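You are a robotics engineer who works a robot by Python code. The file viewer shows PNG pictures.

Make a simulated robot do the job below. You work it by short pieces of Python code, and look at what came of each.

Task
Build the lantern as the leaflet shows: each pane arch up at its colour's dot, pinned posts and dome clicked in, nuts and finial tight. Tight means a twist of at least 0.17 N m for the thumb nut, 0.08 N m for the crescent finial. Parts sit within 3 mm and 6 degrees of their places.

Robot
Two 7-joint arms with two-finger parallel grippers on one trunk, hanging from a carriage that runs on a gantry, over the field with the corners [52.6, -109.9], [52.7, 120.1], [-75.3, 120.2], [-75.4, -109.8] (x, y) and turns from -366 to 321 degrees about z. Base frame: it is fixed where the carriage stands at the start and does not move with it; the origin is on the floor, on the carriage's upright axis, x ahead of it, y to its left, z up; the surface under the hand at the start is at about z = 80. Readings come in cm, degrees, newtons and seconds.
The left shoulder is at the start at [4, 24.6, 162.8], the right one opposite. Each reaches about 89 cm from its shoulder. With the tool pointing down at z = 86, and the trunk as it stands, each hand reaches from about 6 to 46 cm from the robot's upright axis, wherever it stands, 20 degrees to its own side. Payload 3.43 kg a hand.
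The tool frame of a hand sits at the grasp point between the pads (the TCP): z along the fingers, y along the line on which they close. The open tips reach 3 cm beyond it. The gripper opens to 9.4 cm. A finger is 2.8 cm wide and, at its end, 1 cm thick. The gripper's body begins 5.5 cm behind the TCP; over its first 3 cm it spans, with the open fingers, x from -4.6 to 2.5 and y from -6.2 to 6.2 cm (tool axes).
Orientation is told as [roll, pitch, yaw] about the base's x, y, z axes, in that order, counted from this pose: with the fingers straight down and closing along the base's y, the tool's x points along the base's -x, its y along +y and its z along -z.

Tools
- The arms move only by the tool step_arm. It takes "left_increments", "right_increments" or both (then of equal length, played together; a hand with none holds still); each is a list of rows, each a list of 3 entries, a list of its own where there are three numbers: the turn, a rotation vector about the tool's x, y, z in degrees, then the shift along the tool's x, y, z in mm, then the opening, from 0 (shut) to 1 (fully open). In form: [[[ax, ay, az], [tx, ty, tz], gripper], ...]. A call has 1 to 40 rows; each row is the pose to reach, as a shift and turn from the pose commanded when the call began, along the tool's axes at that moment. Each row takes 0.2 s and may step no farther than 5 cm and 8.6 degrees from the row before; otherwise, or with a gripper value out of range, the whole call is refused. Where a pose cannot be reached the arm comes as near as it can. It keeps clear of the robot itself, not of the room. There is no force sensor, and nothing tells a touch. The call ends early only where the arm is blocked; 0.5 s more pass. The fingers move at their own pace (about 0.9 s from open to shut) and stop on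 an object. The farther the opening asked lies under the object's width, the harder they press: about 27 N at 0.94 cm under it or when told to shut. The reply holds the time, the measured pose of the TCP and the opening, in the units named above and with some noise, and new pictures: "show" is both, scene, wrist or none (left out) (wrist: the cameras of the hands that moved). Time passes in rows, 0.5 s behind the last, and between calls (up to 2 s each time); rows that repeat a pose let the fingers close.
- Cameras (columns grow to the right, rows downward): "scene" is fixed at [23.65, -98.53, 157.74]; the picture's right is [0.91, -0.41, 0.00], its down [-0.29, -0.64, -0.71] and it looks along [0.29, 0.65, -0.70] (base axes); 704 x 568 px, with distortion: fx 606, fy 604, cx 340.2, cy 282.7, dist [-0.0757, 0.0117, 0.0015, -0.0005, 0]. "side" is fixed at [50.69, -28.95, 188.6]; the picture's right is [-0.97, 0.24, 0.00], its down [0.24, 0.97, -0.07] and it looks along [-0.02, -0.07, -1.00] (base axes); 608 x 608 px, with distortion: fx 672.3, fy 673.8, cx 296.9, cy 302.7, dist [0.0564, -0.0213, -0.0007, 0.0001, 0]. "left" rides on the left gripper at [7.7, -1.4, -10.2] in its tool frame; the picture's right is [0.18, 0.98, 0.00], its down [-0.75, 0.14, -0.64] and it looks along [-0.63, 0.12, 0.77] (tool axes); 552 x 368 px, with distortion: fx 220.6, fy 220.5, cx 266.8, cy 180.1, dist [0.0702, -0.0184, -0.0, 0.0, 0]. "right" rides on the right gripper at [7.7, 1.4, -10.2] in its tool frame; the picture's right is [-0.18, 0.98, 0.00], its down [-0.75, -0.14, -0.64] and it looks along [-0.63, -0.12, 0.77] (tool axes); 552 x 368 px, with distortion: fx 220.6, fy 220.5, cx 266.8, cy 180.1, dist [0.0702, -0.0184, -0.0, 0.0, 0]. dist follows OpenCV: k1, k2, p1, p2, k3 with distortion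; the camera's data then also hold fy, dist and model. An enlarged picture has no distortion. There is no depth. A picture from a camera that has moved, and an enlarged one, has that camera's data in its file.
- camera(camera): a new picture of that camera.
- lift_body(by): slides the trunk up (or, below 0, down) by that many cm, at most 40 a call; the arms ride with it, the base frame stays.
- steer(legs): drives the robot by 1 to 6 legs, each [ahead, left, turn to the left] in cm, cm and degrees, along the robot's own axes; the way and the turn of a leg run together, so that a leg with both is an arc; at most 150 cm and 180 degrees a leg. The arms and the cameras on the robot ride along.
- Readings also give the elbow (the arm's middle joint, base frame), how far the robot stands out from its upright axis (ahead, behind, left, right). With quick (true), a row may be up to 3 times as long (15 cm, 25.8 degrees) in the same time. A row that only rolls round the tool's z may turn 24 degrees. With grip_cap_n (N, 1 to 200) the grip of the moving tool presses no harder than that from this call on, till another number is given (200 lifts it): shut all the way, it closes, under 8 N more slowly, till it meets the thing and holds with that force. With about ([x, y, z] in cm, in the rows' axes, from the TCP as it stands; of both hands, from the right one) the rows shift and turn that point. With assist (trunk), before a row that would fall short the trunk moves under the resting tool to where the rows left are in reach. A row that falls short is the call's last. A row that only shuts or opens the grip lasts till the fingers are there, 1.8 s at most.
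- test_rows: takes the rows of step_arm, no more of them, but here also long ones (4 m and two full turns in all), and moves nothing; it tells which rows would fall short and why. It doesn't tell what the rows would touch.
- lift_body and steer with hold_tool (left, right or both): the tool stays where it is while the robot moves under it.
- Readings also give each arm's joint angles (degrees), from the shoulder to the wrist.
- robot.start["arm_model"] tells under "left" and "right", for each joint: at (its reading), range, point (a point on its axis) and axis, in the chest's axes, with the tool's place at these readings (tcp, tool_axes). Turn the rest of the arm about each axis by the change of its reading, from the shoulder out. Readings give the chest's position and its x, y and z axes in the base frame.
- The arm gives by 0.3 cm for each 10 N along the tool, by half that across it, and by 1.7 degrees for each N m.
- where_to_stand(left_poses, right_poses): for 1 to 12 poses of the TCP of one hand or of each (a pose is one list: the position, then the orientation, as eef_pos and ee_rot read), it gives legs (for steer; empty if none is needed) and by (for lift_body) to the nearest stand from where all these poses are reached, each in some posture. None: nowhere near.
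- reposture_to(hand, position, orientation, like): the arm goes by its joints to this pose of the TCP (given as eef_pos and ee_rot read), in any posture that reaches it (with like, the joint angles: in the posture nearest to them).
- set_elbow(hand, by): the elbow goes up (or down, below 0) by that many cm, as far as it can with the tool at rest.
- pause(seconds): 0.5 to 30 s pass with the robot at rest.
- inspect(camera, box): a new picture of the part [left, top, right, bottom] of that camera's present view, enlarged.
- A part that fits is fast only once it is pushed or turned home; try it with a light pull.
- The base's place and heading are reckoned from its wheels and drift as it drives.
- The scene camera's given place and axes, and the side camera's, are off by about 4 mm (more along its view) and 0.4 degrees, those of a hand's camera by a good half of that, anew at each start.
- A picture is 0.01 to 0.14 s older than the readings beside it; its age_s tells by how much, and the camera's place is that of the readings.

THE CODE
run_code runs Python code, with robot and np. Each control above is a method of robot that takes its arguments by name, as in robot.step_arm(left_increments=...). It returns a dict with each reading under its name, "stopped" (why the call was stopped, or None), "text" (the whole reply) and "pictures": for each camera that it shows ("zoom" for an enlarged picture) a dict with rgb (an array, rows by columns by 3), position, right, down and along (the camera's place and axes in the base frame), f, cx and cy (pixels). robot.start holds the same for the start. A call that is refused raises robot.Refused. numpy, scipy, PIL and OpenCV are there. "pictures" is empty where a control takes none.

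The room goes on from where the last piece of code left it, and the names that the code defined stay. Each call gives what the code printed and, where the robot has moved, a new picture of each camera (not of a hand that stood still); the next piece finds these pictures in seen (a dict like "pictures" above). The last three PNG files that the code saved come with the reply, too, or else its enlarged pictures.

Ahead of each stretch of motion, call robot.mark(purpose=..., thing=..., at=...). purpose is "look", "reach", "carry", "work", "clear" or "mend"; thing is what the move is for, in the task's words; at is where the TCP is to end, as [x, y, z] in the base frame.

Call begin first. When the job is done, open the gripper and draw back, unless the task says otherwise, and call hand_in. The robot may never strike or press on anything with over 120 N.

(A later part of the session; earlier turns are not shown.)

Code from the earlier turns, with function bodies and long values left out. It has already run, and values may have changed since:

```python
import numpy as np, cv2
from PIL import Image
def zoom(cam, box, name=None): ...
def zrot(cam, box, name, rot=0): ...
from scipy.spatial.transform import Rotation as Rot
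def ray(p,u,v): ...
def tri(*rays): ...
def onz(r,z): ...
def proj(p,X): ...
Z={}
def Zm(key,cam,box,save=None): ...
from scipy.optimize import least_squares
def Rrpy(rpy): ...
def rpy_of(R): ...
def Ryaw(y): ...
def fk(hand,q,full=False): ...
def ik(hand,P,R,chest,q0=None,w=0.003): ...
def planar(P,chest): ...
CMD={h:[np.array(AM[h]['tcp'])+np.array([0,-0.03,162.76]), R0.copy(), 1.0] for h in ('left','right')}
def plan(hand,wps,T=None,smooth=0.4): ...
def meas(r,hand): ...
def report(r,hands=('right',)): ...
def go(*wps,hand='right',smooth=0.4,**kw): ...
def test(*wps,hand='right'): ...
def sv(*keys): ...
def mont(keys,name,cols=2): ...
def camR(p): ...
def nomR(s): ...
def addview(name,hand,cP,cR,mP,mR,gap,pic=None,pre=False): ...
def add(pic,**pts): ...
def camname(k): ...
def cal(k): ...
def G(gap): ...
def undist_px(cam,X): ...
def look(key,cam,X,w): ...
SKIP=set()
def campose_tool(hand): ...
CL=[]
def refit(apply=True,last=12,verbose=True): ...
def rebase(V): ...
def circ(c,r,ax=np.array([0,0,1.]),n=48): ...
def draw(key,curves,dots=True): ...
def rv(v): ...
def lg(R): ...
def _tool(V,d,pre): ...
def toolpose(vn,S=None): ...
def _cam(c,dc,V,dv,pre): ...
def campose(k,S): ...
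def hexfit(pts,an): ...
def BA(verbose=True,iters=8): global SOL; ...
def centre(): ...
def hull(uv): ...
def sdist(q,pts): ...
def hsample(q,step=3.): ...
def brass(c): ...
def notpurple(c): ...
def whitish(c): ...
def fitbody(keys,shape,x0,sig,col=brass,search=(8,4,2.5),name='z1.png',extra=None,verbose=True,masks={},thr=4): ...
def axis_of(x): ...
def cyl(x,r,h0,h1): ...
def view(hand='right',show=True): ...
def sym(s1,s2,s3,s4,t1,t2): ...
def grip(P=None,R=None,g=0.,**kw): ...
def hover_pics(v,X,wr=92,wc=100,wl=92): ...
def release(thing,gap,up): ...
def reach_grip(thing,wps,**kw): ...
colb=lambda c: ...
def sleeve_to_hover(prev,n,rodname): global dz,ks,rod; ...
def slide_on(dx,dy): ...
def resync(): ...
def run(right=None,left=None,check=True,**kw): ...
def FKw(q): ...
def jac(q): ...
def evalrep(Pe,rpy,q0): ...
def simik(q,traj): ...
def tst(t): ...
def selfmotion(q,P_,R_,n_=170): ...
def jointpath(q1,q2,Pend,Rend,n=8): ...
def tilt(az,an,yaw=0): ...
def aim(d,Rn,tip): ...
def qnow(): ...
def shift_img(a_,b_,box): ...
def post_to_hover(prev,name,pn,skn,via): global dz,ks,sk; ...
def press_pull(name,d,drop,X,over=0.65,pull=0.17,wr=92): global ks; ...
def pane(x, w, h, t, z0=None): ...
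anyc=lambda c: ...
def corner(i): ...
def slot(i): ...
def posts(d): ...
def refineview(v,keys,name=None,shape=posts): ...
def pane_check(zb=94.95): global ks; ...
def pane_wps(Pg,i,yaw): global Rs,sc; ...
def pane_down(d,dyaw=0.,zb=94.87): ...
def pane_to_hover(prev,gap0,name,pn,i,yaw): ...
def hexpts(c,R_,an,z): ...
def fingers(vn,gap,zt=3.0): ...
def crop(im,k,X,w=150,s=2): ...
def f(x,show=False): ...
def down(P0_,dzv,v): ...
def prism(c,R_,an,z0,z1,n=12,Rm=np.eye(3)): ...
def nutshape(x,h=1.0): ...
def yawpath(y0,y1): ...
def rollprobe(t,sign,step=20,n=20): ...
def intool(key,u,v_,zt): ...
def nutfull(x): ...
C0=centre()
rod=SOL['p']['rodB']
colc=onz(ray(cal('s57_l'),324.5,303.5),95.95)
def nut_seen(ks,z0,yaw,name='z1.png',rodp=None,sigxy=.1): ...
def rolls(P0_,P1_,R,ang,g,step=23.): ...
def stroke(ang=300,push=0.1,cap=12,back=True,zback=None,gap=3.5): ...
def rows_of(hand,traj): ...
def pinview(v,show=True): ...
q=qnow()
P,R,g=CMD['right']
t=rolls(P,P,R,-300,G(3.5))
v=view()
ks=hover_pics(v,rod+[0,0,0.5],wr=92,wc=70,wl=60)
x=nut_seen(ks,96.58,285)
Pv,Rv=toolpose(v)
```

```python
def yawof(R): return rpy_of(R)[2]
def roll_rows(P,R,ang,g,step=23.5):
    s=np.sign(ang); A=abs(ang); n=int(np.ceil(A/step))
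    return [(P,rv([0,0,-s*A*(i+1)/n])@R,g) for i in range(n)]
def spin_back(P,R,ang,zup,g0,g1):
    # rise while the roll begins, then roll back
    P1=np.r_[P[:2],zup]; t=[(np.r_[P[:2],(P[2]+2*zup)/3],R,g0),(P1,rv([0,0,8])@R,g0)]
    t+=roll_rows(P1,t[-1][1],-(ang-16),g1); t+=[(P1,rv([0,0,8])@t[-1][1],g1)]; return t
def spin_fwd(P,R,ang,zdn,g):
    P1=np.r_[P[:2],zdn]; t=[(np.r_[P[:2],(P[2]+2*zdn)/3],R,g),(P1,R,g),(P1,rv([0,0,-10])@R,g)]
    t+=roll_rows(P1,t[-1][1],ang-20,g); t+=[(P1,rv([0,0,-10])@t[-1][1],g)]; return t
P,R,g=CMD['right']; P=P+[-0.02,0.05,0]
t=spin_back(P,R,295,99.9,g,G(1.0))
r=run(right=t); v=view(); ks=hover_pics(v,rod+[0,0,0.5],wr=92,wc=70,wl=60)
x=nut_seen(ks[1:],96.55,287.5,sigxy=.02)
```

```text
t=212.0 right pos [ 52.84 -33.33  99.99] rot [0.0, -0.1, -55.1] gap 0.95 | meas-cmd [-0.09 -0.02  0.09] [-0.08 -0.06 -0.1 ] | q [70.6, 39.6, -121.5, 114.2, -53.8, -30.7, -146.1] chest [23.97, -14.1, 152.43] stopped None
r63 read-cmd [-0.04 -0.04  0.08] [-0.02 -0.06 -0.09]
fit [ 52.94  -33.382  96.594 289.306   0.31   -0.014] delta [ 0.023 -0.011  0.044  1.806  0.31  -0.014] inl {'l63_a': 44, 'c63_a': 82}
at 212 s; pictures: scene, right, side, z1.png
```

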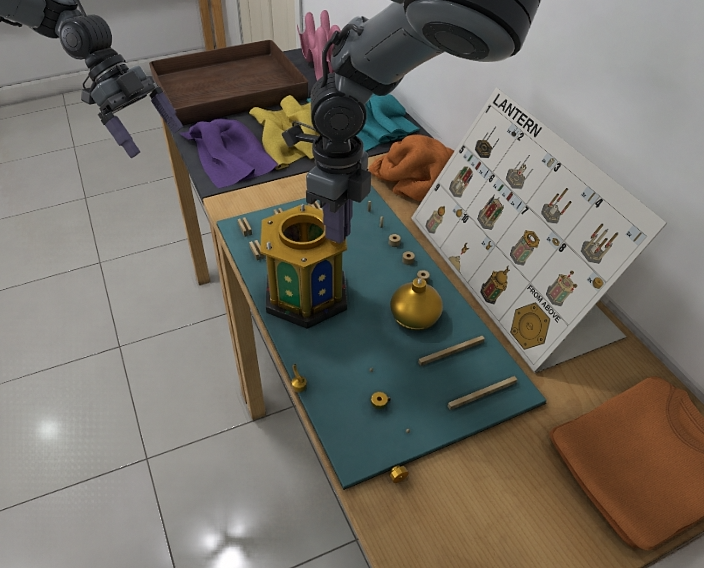

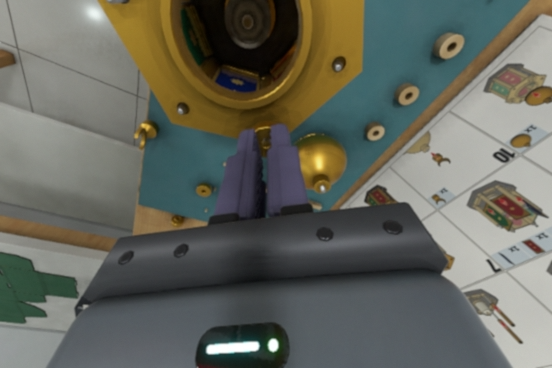

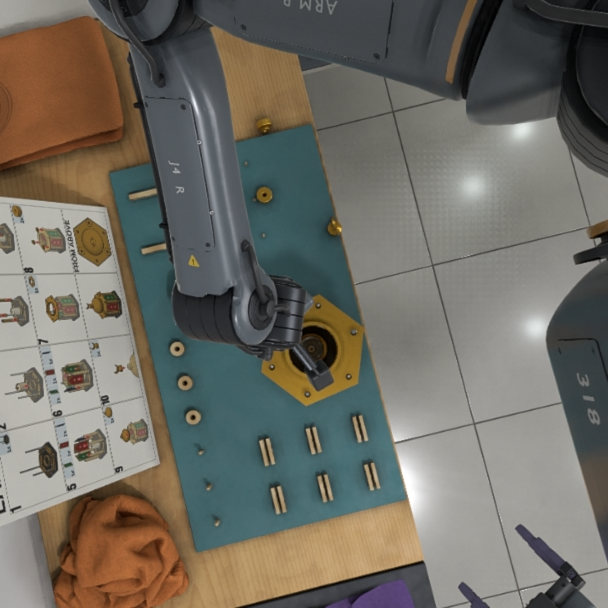

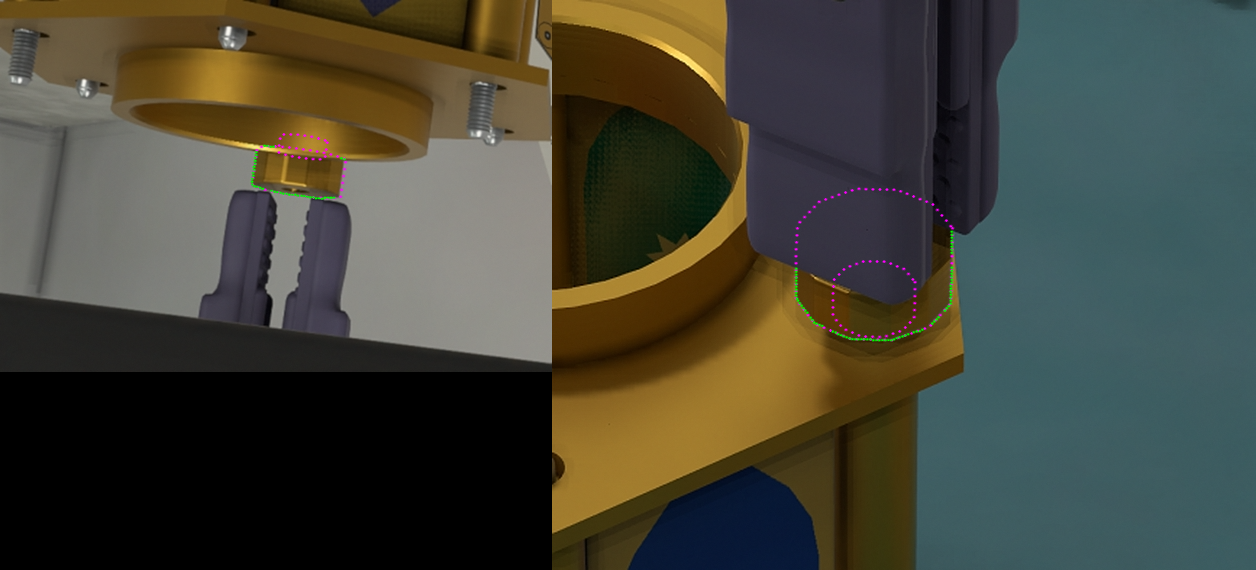

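```python
def spin_cycle(ztop,ang=295,back=True,press=0.28):
    P,R,g=CMD['right']; t=spin_fwd(P,R,ang,ztop+3.0-0.05-press,g)
    if back: t+=spin_back(t[-1][0],t[-1][1],ang if back is True else back,ztop+3.0+0.3,g,g)
    return run(right=t)
def nut_z(z0,name='z1.png',cams=(1,2)):
    global ks
    v=view(show=False); SKIP.add(CL[-1][0]); ks=hover_pics(v,rod+[0,0,0.5],wr=92,wc=70,wl=60); best=None
    # pick the facet angle that fits best
    return fitbody([ks[i] for i in cams],lambda x:[prism(x[:3],1.23,0,-1.0,0,n=48)],[*rod[:2],z0],[.02,.02,.2],col=colb,name=name,search=(6,4,2.5))
r=spin_cycle(96.59); x=nut_z(96.52)
```

```text
t=218.6 right pos [ 52.89 -33.28 100.  ] rot [0.2, -0.2, -55.0] gap 0.95 | meas-cmd [-0.04  0.03  0.11] [-0.05 -0.28  0.  ] | q [68.9, 40.7, -118.8, 114.4, -55.4, -31.5, -146.7] chest [24.04, -14.0, 152.36] stopped None
fit [ 52.945 -33.365  96.51 ] delta [ 0.028  0.006 -0.01 ] inl {'l64_a': 51, 'c64_a': 78}
at 219 s; pictures: scene, side, z1.png
```

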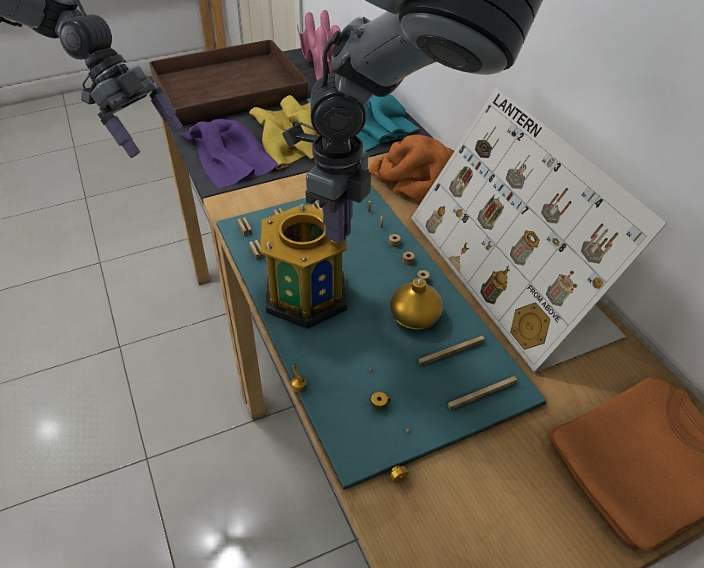

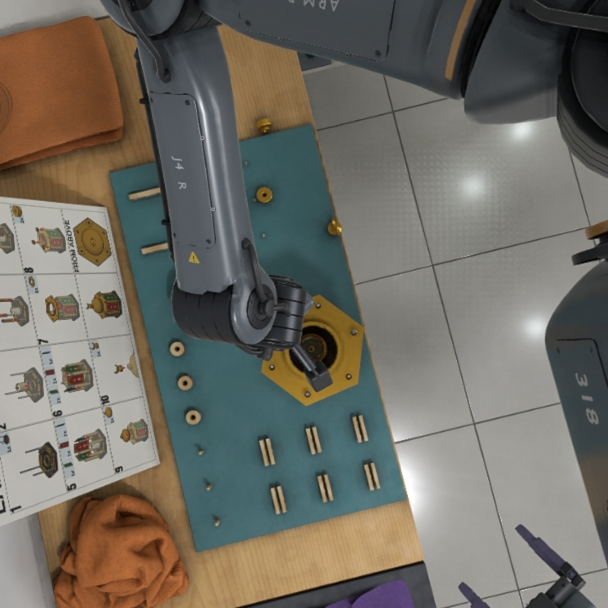

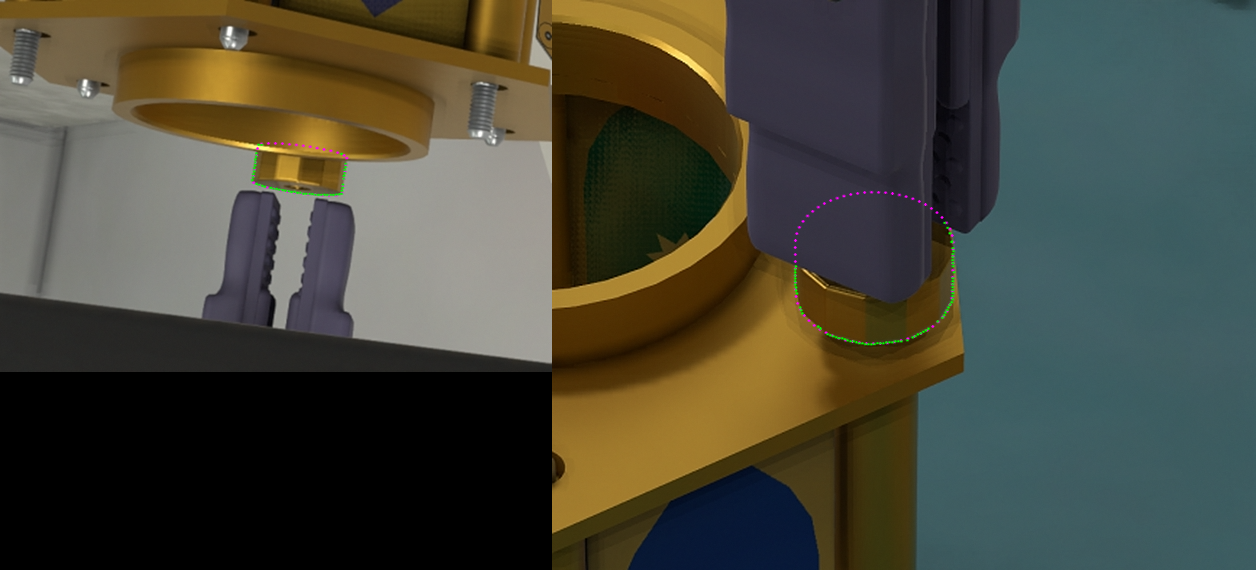

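```python
zt=x[2]
for i in range(3):
    r=spin_cycle(zt); x=nut_z(zt-0.07); print('sank',round(zt-x[2],3)); d_=zt-x[2]; zt=x[2]
    if d_<0.05: break
```

```text
t=225.2 right pos [ 52.85 -33.23  99.89] rot [0.3, 0.0, -54.8] gap 0.95 | meas-cmd [-0.08  0.08  0.08] [ 0.17 -0.25  0.2 ] | q [69.3, 40.7, -119.4, 114.5, -54.8, -31.3, -146.9] chest [24.04, -14.0, 152.32] stopped None
fit [ 52.949 -33.355  96.426] delta [ 0.032  0.016 -0.013] inl {'l65_a': 40, 'c65_a': 79}
sank 0.083
t=231.7 right pos [ 52.85 -33.3   99.72] rot [0.1, 0.2, -54.8] gap 0.95 | meas-cmd [-0.08  0.01 -0.01] [0.22 0.03 0.2 ] | q [68.6, 40.6, -118.9, 113.8, -54.8, -31.2, -147.6] chest [23.93, -13.91, 152.3] stopped None
fit [ 52.945 -33.366  96.357] delta [0.028 0.005 0.001] inl {'l66_a': 45, 'c66_a': 74}
sank 0.069
t=238.4 right pos [ 52.87 -33.35  99.7 ] rot [0.2, 0.1, -54.7] gap 0.95 | meas-cmd [-0.06 -0.04  0.04] [ 0.2  -0.11  0.3 ] | q [68.2, 40.8, -118.6, 113.7, -54.8, -31.6, -148.0] chest [24.02, -13.97, 152.38] stopped None
fit [ 52.958 -33.353  96.269] delta [ 0.041  0.018 -0.018] inl {'l67_a': 37, 'c67_a': 79}
sank 0.088
at 238 s; pictures: scene, side, z1.png
```

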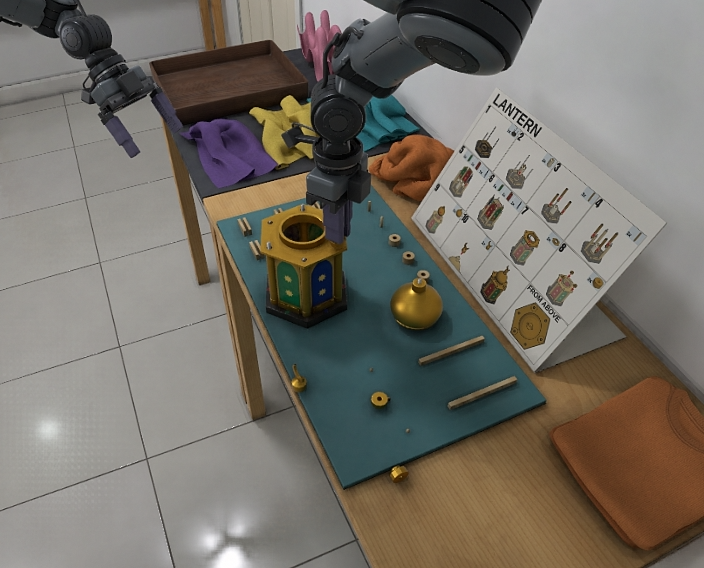

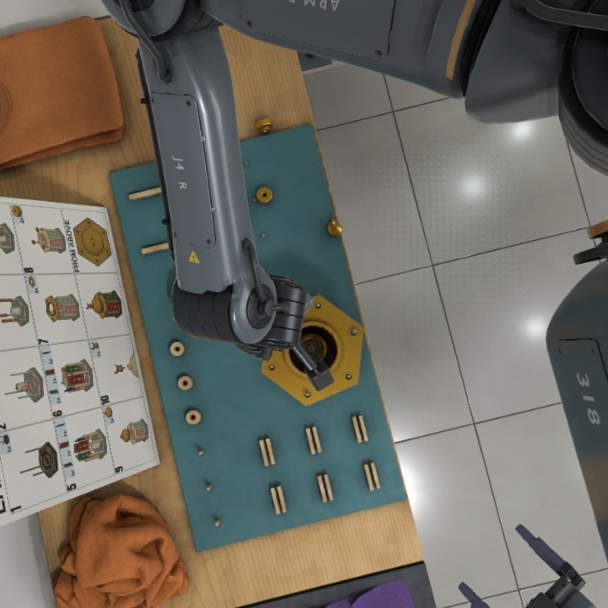

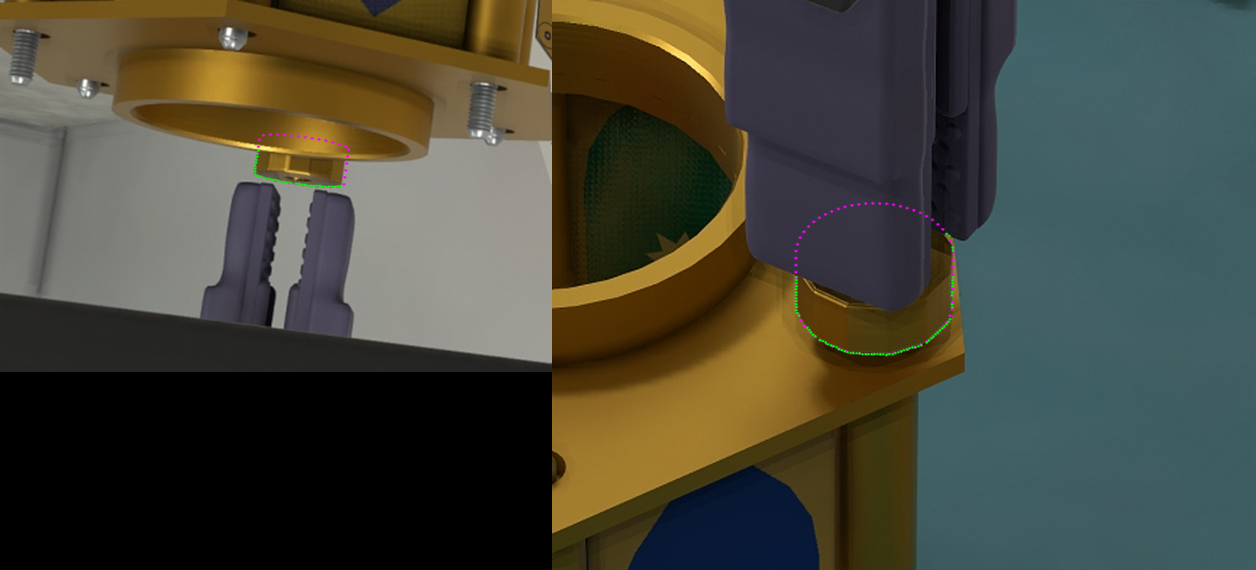

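```python
r=spin_cycle(zt); x=nut_z(zt-0.06); print('sank',round(zt-x[2],3)); zt=x[2]
```

```text
t=245.0 right pos [ 52.97 -33.25  99.69] rot [0.2, 0.2, -54.7] gap 0.95 | meas-cmd [0.04 0.06 0.12] [ 0.28 -0.05  0.3 ] | q [68.8, 40.5, -119.4, 113.7, -54.3, -31.1, -147.8] chest [23.9, -14.03, 152.26] stopped None
fit [ 52.961 -33.343  96.252] delta [0.044 0.027 0.043] inl {'l68_a': 35, 'c68_a': 81}
sank 0.017
at 245 s; pictures: scene, side, z1.png
```

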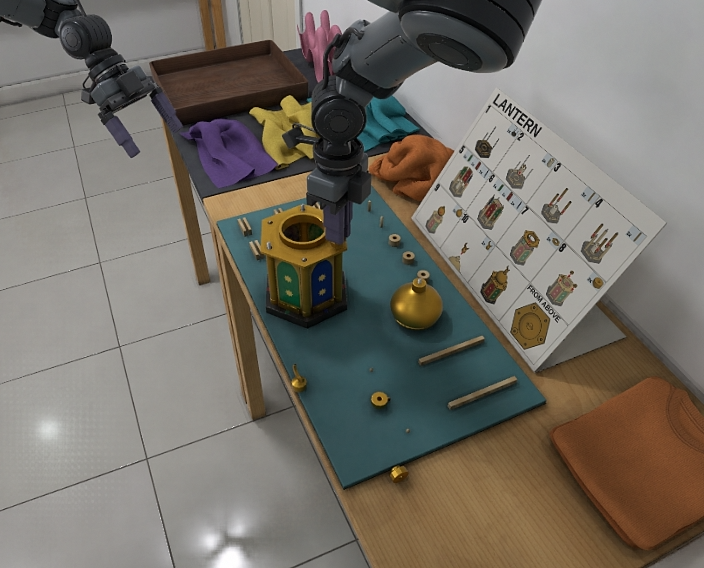

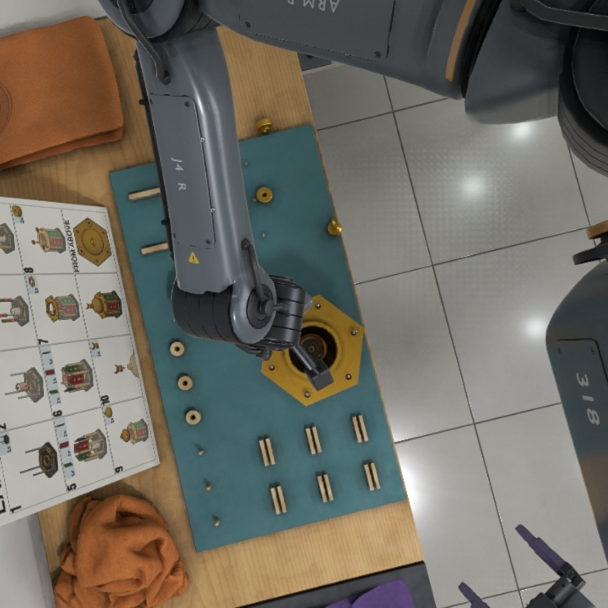

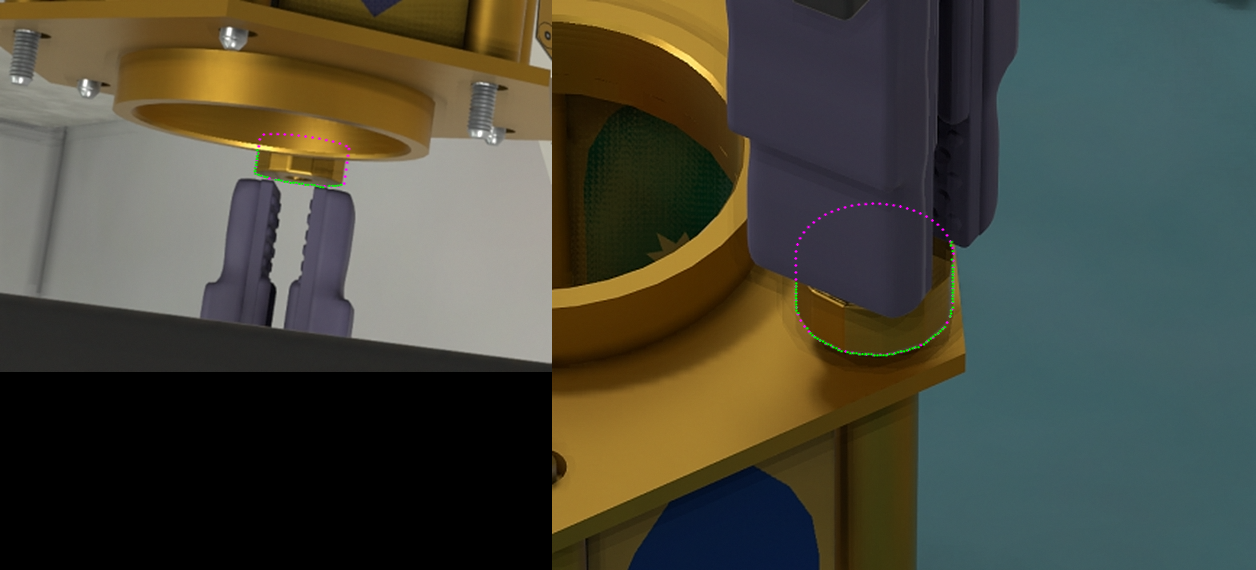

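```python
Z['c_base2']=zoom('scene',[255,220,365,330]); print('base shift px',shift_img('c_base','c_base2',(120,420,560,570)))
P,R,g=CMD['right']; Pt=np.array([52.99,-33.34,98.35]); Rt=Ryaw(314)
t=[(np.r_[Pt[:2],P[2]],Ryaw(310),G(3.4)),(np.r_[Pt[:2],P[2]],Rt,G(3.4))]
CMD_=list(CMD['right']); CMD['right']=list(t[-1]); t2=plan('right',[dict(P=np.r_[Pt[:2],P[2]],t=0.3),dict(P=Pt,v=2.5)]); CMD['right']=CMD_
r=run(right=t+t2); v=view(); ks=hover_pics(v,rod+[0,0,0.2],wr=92,wc=70,wl=60)
def nut_facets(key,z,name=None):
    best=None
    for a0 in (0,10,20):
        x=fitbody([key],lambda x:[prism(np.r_[x[:2],z],1.25,x[2],-1.0,0)],[*rod[:2],a0],[.2,.2,10],col=colb,name=None,verbose=False,search=(10,5,2.5))
        print(x.round(2),end=' ')
    print()
x=fitbody(ks[:1],lambda x:[prism(np.r_[x[:2],96.25],1.25,x[2],-1.0,0)],[*rod[:2],10],[.2,.2,10],col=colb,search=(10,5,2.5))
Pv,Rv=toolpose(v); print('nut in tool',Rv.T@(np.r_[x[:2],96.25]-Pv)); nut_facets(ks[0],96.25)
```

```text
base shift px [0.19 1.31]
t=246.9 right pos [ 52.95 -33.43  98.3 ] rot [0.1, 0.1, -45.9] gap 3.47 | meas-cmd [-0.04 -0.09 -0.05] [ 0.14 -0.    0.1 ] | q [68.5, 39.4, -121.1, 111.6, -51.9, -30.9, -157.8] chest [23.9, -14.03, 152.26] stopped None
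r69 read-cmd [-0.08 -0.04  0.01] [0.16 0.02 0.08]
fit [ 52.928 -33.359  14.664] delta [0.011 0.011 4.664] inl {'r69_a': 218}
nut in tool [ 0.012 -0.019  2.104]
[ 52.93 -33.36  14.8 ] [ 52.93 -33.36  14.66] [ 52.93 -33.36  14.81]
at 247 s; pictures: scene, right, side, z1.png
```

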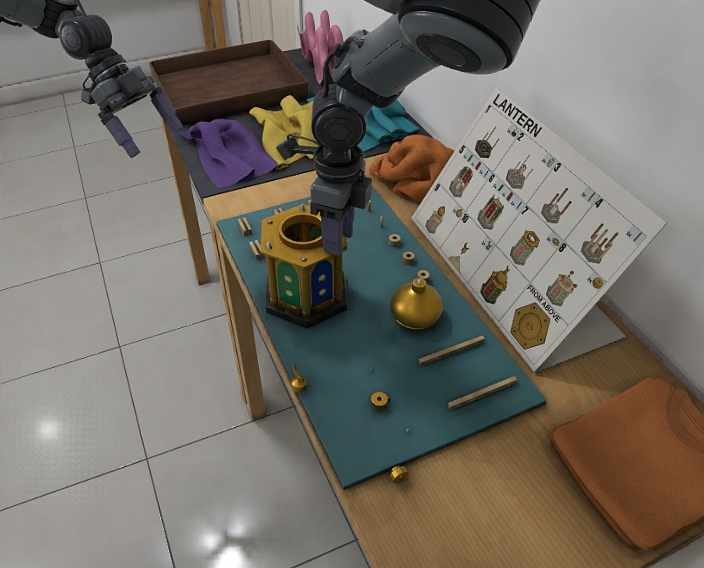

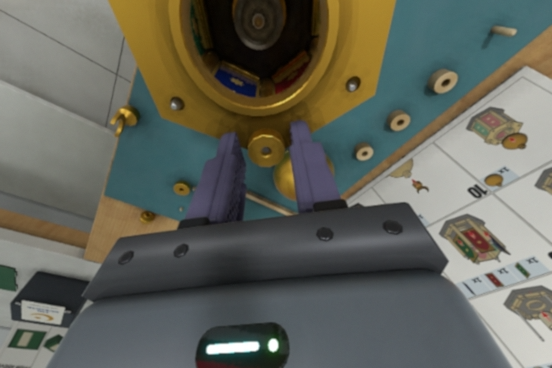

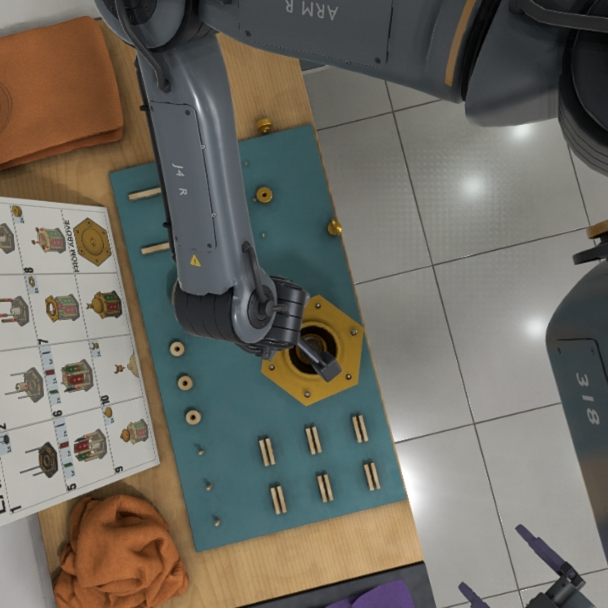

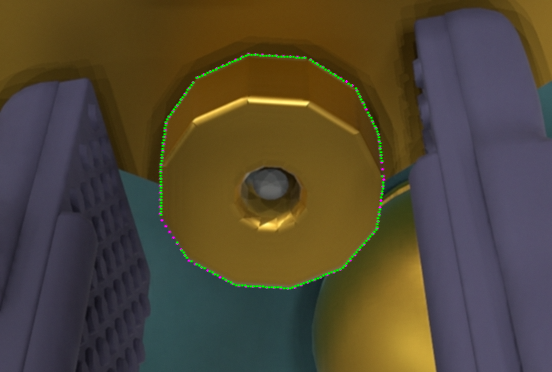

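```python
ANCH=[SOL['p'][n] for n in ('pinS','pinE','pinW','rodA','rodB','rodC')]+[np.array(a_) for a_ in ([69.6,-33.6,82.2],[69.6,-28.1,82.2],[69.6,-22.6,82.2],[69.55,-17.1,82],[69.55,-11.6,82],[69.55,-6.1,82],[52.2,-60.15,81.2],[52.2,-48.15,81.2],[44.58,-14.7,82],[44.58,-7.2,82],[52.07,-14.7,82],[52.07,-7.2,82],[59.56,-14.7,82],[59.56,-7.2,82],[59.2,-50.1,81.6],[59.2,-59.1,81.6],[72,-50.1,81.6],[72,-59.1,81.6],[40.1,-45.5,82.5],[39.7,-2,80.9],[39.7,-63.5,80.9])]
def anchors():
    out=[]; p=robot.camera(camera='right')['pictures']['right']
    for X in ANCH:
        if (X-p['position'])@p['along']<3: continue
        (u,v_),_=undist_px('right',X)
        if 25<u<527 and 16<v_<(195-0.09*(u-276)) and not (185<u<350 and v_>105):
            box=[int(u-24),int(v_-16),int(u+24),int(v_+16)]; out.append((X,box,zoom('right',box)))
    return out
def handshift(A,verbose=True):
    """pose change of the hand since the pictures A: shift (cm) and turn (deg) about the TCP, base axes"""
    P=CMD['right'][0]; rows=[]
    for X,box,pa in A:
        pb=zoom('right',box); ga,gb=[cv2.cvtColor(p['rgb'],cv2.COLOR_RGB2GRAY).astype(np.float32) for p in (pa,pb)]
        ga,gb=[cv2.GaussianBlur(g_,(0,0),2)-cv2.GaussianBlur(g_,(0,0),14) for g_ in (ga,gb)]
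        tpl=ga[126:246,216:336]; m=cv2.matchTemplate(gb,tpl,cv2.TM_CCOEFF_NORMED); _,sc_,_,(i,j)=cv2.minMaxLoc(m)
        if sc_<0.85 or tpl.std()<2 or not(0<i<m.shape[1]-1 and 0<j<m.shape[0]-1): continue
        di=0.5*(m[j,i-1]-m[j,i+1])/(m[j,i-1]-2*m[j,i]+m[j,i+1]); dj=0.5*(m[j-1,i]-m[j+1,i])/(m[j-1,i]-2*m[j,i]+m[j+1,i])
        rows.append((X,pa,np.array([i+di-216,j+dj-126])))
    def f(d): return np.concatenate([(proj(pa,rv(d[3:]).T@(X-P-d[:3])+P)[0]-proj(pa,X)[0]-s_)/0.7 for X,pa,s_ in rows]+[d[:3]/0.3,d[3:]/1.0])
    s=least_squares(f,np.zeros(6),loss='soft_l1'); sd=np.sqrt(np.diag(np.linalg.inv(s.jac.T@s.jac)))
    if verbose: print(len(rows),'anchors; shift',s.x[:3],'turn',s.x[3:],'sd yaw',sd[5].round(3),'rms',np.sqrt(np.mean(s.fun[:-6]**2)).round(2))
    return s.x
def twist(ang,cap,rate=5.):
    P,R,g=CMD['right']; n=int(np.ceil(ang/rate))
    return run(right=[(P,R,0.)]+[(P,rv([0,0,-ang*(i+1)/n])@R,0.) for i in range(n)],grip_cap_n=cap)
def facets(v,z,a0):
    look(v+'_a','right',np.r_[rod[:2],z],92)
    x=fitbody([v+'_a'],lambda x:[prism(np.r_[x[:2],z],1.25,x[2],-1.0,0)],[*rod[:2],a0],[.2,.2,10],col=colb,search=(10,5,2.5),verbose=False)
    Pv,Rv=toolpose(v); print('corners at',round(x[2]%30,1),'nut in tool',(Rv.T@(np.r_[x[:2],z]-Pv)).round(2)); return x
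r=twist(28,12); v=view(); SKIP.add(CL[-1][0]); A=anchors(); x=facets(v,96.25,5)
Z['c_base3']=zoom('scene',[255,220,365,330]); print('base shift px',shift_img('c_base2','c_base3',(120,420,560,570)))
```

```text
t=249.5 right pos [ 52.93 -33.46  98.31] rot [-0.1, 0.2, -73.6] gap 2.33 | meas-cmd [-0.06 -0.12 -0.04] [0.16 0.15 0.4 ] | q [64.8, 41.2, -116.0, 111.3, -54.6, -32.1, -132.1] chest [23.9, -14.03, 152.26] stopped None
r70 read-cmd [-0.11 -0.06 -0.03] [0.28 0.17 0.32]
corners at 14.8 nut in tool [ 0.03 -0.    2.09]
base shift px [ 0.04 -0.03]
at 250 s; pictures: scene, right, side, z1.png
```

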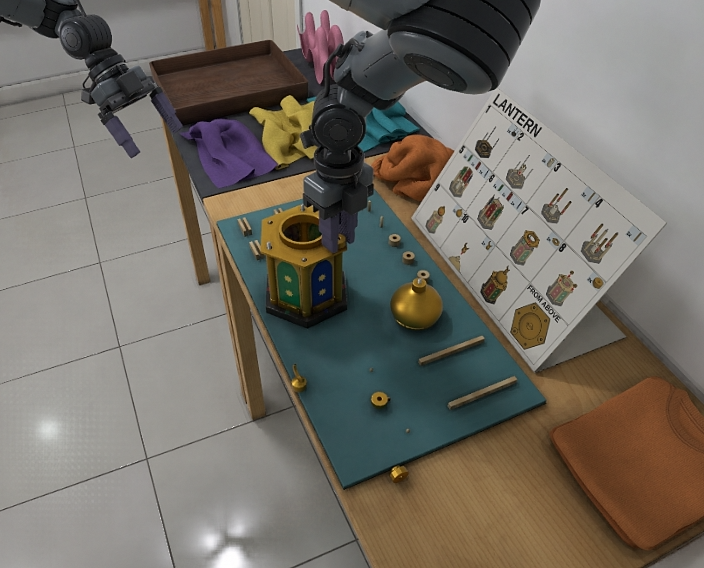

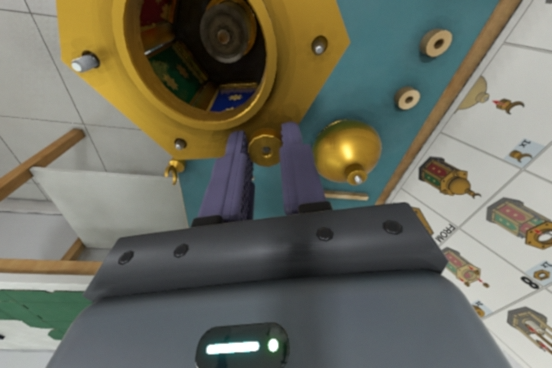

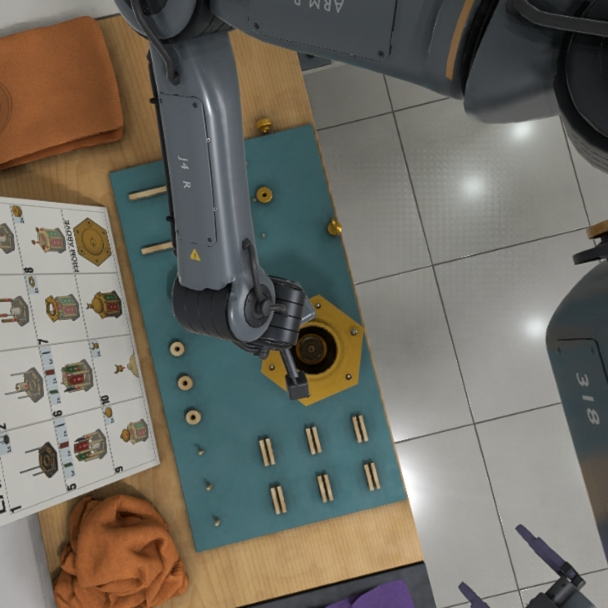

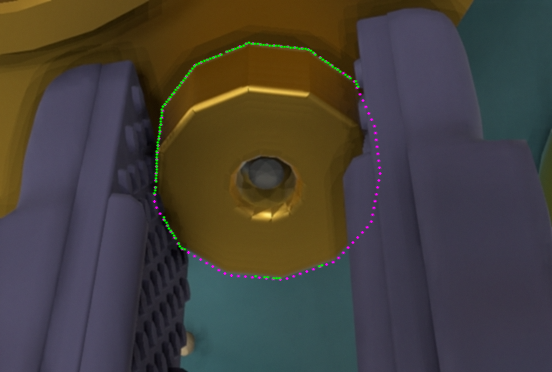

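```python
import inspect as _insp
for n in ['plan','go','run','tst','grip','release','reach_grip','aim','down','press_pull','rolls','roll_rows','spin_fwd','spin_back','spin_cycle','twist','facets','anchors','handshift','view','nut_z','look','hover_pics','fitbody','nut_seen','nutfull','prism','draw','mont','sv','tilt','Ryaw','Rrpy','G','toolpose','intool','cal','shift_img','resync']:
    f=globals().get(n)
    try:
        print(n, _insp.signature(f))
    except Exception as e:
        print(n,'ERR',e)
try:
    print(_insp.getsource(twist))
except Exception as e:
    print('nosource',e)
print(CMD['right'][0], rpy_of(CMD['right'][1]), CMD['right'][2])
```

```text
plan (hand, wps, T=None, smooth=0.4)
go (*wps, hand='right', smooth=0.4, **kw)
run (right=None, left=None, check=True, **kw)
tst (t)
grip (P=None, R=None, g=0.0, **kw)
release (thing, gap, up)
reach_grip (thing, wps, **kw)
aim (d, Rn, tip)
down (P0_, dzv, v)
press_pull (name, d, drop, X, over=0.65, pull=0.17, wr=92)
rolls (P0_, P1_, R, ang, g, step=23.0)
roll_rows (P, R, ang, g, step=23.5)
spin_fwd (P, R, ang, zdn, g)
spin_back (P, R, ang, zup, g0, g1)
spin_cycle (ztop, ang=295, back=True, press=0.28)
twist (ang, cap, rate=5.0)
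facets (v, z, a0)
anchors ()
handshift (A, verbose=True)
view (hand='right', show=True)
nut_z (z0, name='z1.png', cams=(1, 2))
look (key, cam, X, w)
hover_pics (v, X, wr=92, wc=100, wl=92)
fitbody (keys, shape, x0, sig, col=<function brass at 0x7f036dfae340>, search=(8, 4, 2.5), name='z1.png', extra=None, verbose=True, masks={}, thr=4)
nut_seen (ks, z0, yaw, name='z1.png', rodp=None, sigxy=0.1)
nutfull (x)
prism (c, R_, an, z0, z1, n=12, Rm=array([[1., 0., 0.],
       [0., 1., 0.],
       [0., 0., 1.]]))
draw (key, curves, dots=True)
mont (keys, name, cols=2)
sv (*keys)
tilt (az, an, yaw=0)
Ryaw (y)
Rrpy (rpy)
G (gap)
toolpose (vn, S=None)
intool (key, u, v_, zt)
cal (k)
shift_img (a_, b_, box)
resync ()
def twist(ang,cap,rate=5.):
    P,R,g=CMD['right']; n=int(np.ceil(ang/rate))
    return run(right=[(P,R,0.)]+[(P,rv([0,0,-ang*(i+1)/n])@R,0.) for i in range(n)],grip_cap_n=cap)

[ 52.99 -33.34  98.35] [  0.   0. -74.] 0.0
at 250 s; pictures: none, as the robot has not moved
```

```python
r=release('thumb nut 1',3.2,0)
v=view()
d=handshift(A)
print('torque est',d[5]/1.7)
x=facets(v,96.25,14.8)
print(r['text'][:900])
```

```text
t=250.3 right pos [ 52.94 -33.46  98.31] rot [0.0, 0.1, -74.3] gap 3.21 | meas-cmd [-0.05 -0.12 -0.04] [ 0.1   0.03 -0.3 ] | q [64.7, 41.3, -115.9, 111.3, -54.6, -32.1, -131.6] chest [23.9, -14.03, 152.26] stopped None
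r71 read-cmd [-0.1  -0.09 -0.05] [ 0.2   0.08 -0.32]
6 anchors; shift [0.01  0.003 0.002] turn [-0.011 -0.007 -0.653] sd yaw 0.011 rms 0.26
torque est -0.3839072679371103
corners at 14.2 nut in tool [ 0.04 -0.01  2.08]
time_s: 250.3
left_eef_pos: [31.85, 5.11, 100.13]
left_ee_rot: [-0.1, -39.8, -59.7]
left_finger_gap: 9.38
left_joint angles: [-62.4, 0.8, 20.3, 122.2, -60.3, -21.3, -21.9]
left_elbow: [-0.78, 11.95, 134.04]
right_eef_pos: [52.94, -33.46, 98.31]
right_ee_rot: [0.0, 0.1, -74.3]
right_finger_gap: 3.21
right_joint angles: [64.7, 41.3, -115.9, 111.3, -54.6, -32.1, -131.6]
right_elbow: [52.3, -58.83, 139.35]
right joints allow a turn about the tool's z of: [320.0, -50.0]
trunk travel left (down, up): [-67.6, 10.5]
robot x, y, heading: [23.95, -13.6, -0.0]
stands out: [39.3, 32.2, 40.9, 52.6]
chest position: [23.9, -14.03, 152.26]
chest axes: [[1.0, 0.0038, 0.0], [-0.0038, 1.0, 0.0], [0.0, 0.0, 1.0]]
at 250 s; pictures: scene, right, side, z1.png
```

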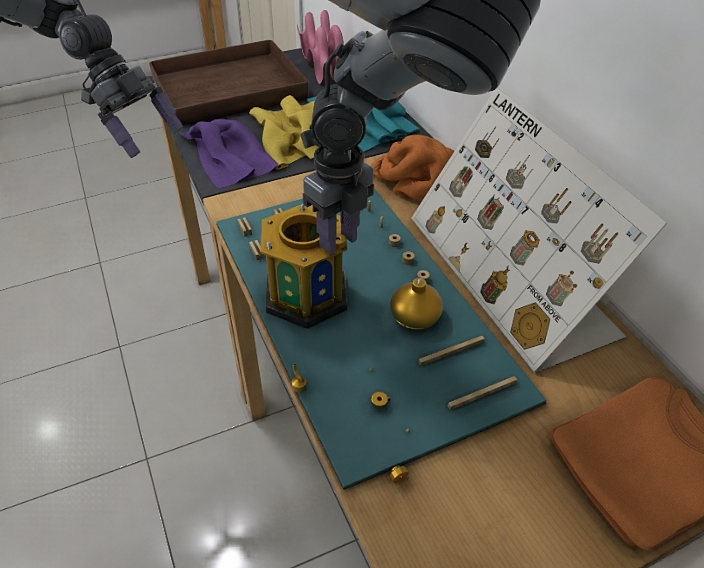

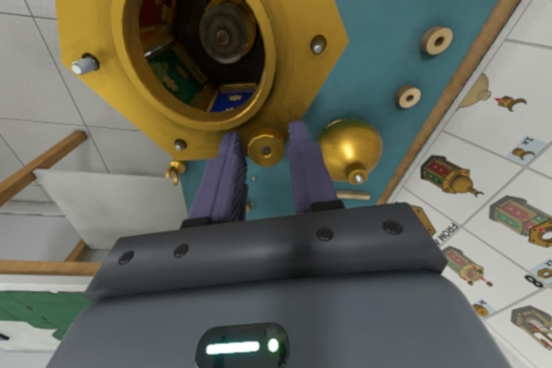

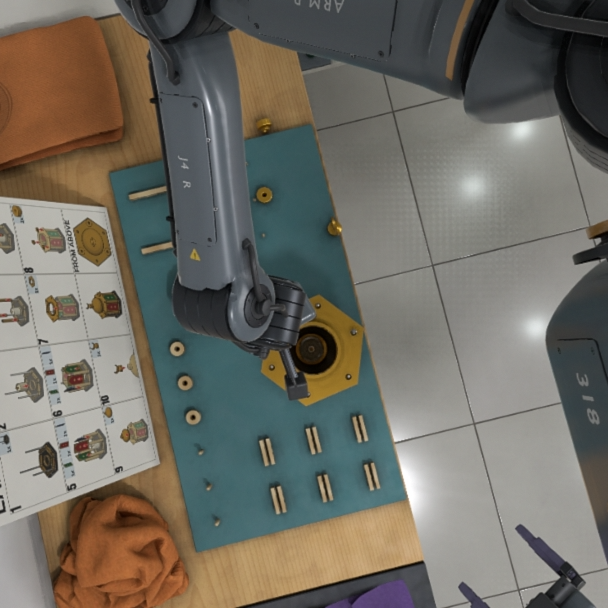

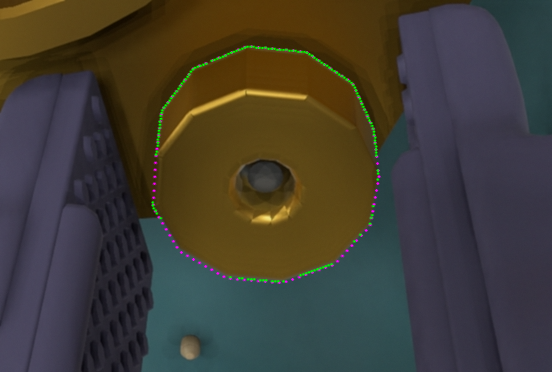

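```python
N2=np.array([50.50,-54.25,82.35])
rodA=np.array(SOL['p']['rodA']); rodC=np.array(SOL['p']['rodC']); print(rodA,rodC,rod)
P0=CMD['right'][0].copy(); R0=CMD['right'][1].copy()
wps=[dict(P=P0+[0,0,2.6],v=10),dict(P=[51.8,-42,100.5],R=Ryaw(255),g=G(3.8)),dict(P=[50.5,-54.25,89],R=Ryaw(206)),dict(P=[50.5,-54.25,84.5],v=8)]
t1=plan('right',wps); print(len(t1),tst(t1))
q=simik(qnow(),t1); print(q[-1].round(0))
sv_=[a.copy() if hasattr(a,'copy') else a for a in CMD['right']]
CMD['right'][:]=[t1[-1][0],t1[-1][1],0.]
w2=[dict(P=[50.5,-54.25,88],v=12),dict(P=[46,-42,101],R=Ryaw(260)),dict(P=[*rodA[:2],101],R=Ryaw(305)),dict(P=[*rodA[:2],100.05],v=6)]
t2=plan('right',w2); q2=simik(q[-1],t2); print(len(t2),q2[-1].round(0))
CMD['right'][:]=sv_
for j in robot.start['arm_model']['right']['joints'] if 'joints' in robot.start['arm_model']['right'] else []: print(j['range'])
print(robot.start['arm_model']['right'].keys())
look('c71_n2','scene',N2,80); look('s71_n2','side',N2,80); look('c71_n3','scene',[48.2,-65.3,81.3],80); look('s71_n3','side',[48.2,-65.3,81.3],80)
mont(['c71_n2','s71_n2','c71_n3','s71_n3'],'z1.png')
```

```text
[ 42.913 -29.563  95.947] [ 51.22  -22.806  95.945] [ 52.917 -33.37   95.949]
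25 every row is in reach
[  39.   58. -104.   83.  -28.  -19.  -24.]
17 [  54.   38. -112.  123.  -66.  -47.  -61.]
dict_keys(['at', 'range', 'point', 'axis', 'slides', 'tcp', 'tool_axes'])
z1.png tile 704 608
at 250 s; pictures: scene, side, z1.png
```

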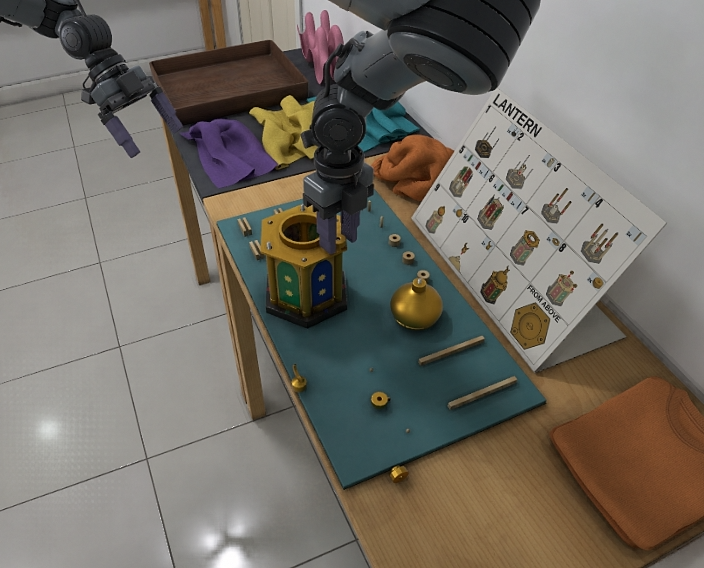

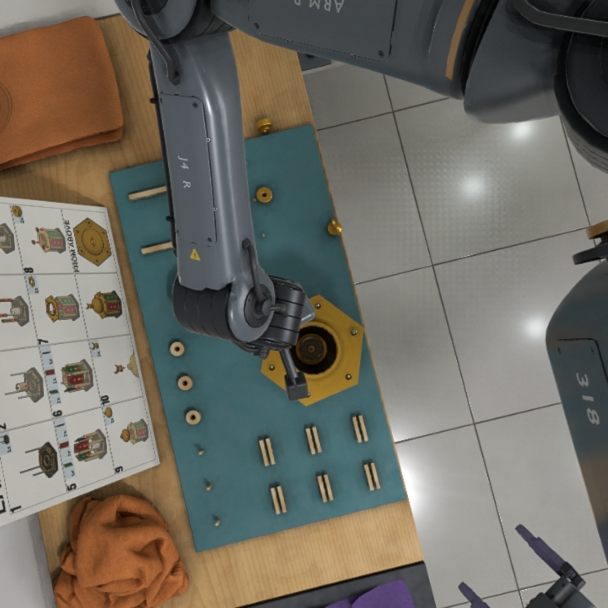

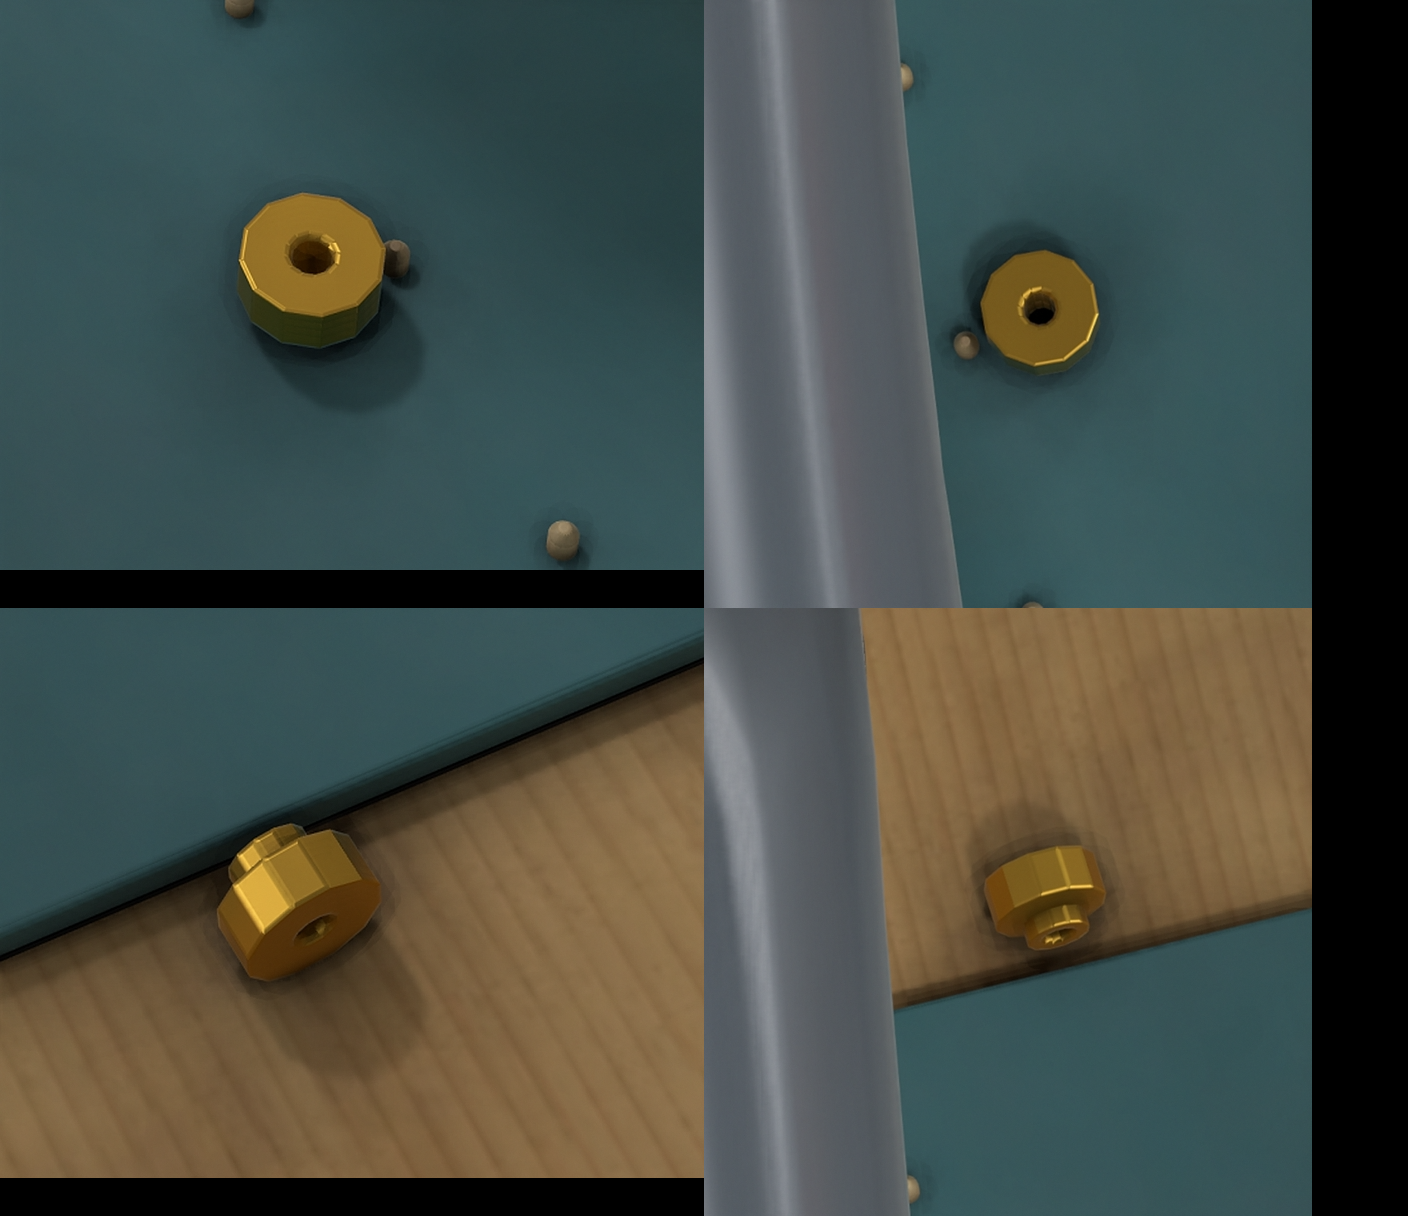

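```python
print(np.array(robot.start['arm_model']['right']['range']))
robot.mark(purpose='reach',thing='thumb nut 2',at=[50.5,-54.25,84.5])
P,R,g=t1[-1]
r=run(right=t1+[(P,R,g),(P,R,0.)])
v=view()
look(v+'_a','right',N2,92); look('c'+v[1:]+'_a','scene',N2,80); look(v+'_n3','right',[48.2,-65.3,81.3],92)
x=fitbody([v+'_a'],lambda x:[prism(np.r_[x[:2],82.35],1.25,x[2],-1.0,0)],[*N2[:2],11],[.2,.2,10],col=colb,search=(10,5,2.5))
Pv,Rv=toolpose(v); print('nut in tool',Rv.T@(np.r_[x[:2],82.35]-Pv))
mont(['c'+v[1:]+'_a',v+'_n3'],'z2.png')
```

```text
[[ -66.  170.]
 [ -23.  147.]
 [-147.  147.]
 [   2.  144.]
 [ -84.   84.]
 [-115.  115.]
 [-172.  172.]]
t=256.8 right pos [ 50.47 -54.45  84.58] rot [-0.1, -0.1, 132.2] gap 2.43 | meas-cmd [-0.03 -0.2   0.08] [  0.13   0.09 -73.8 ] | q [39.1, 57.6, -105.2, 83.2, -27.4, -18.4, -23.5] chest [23.9, -14.03, 152.26] stopped None
r72 read-cmd [-0.09 -0.12  0.05] [  0.08   0.04 -34.45]
fit [ 50.451 -54.211   3.634] delta [-0.049  0.039 -7.366] inl {'r72_a': 97}
nut in tool [-0.098 -0.005  2.176]
z2.png tile 704 570
at 257 s; pictures: scene, right, side, z1.png, z2.png
```

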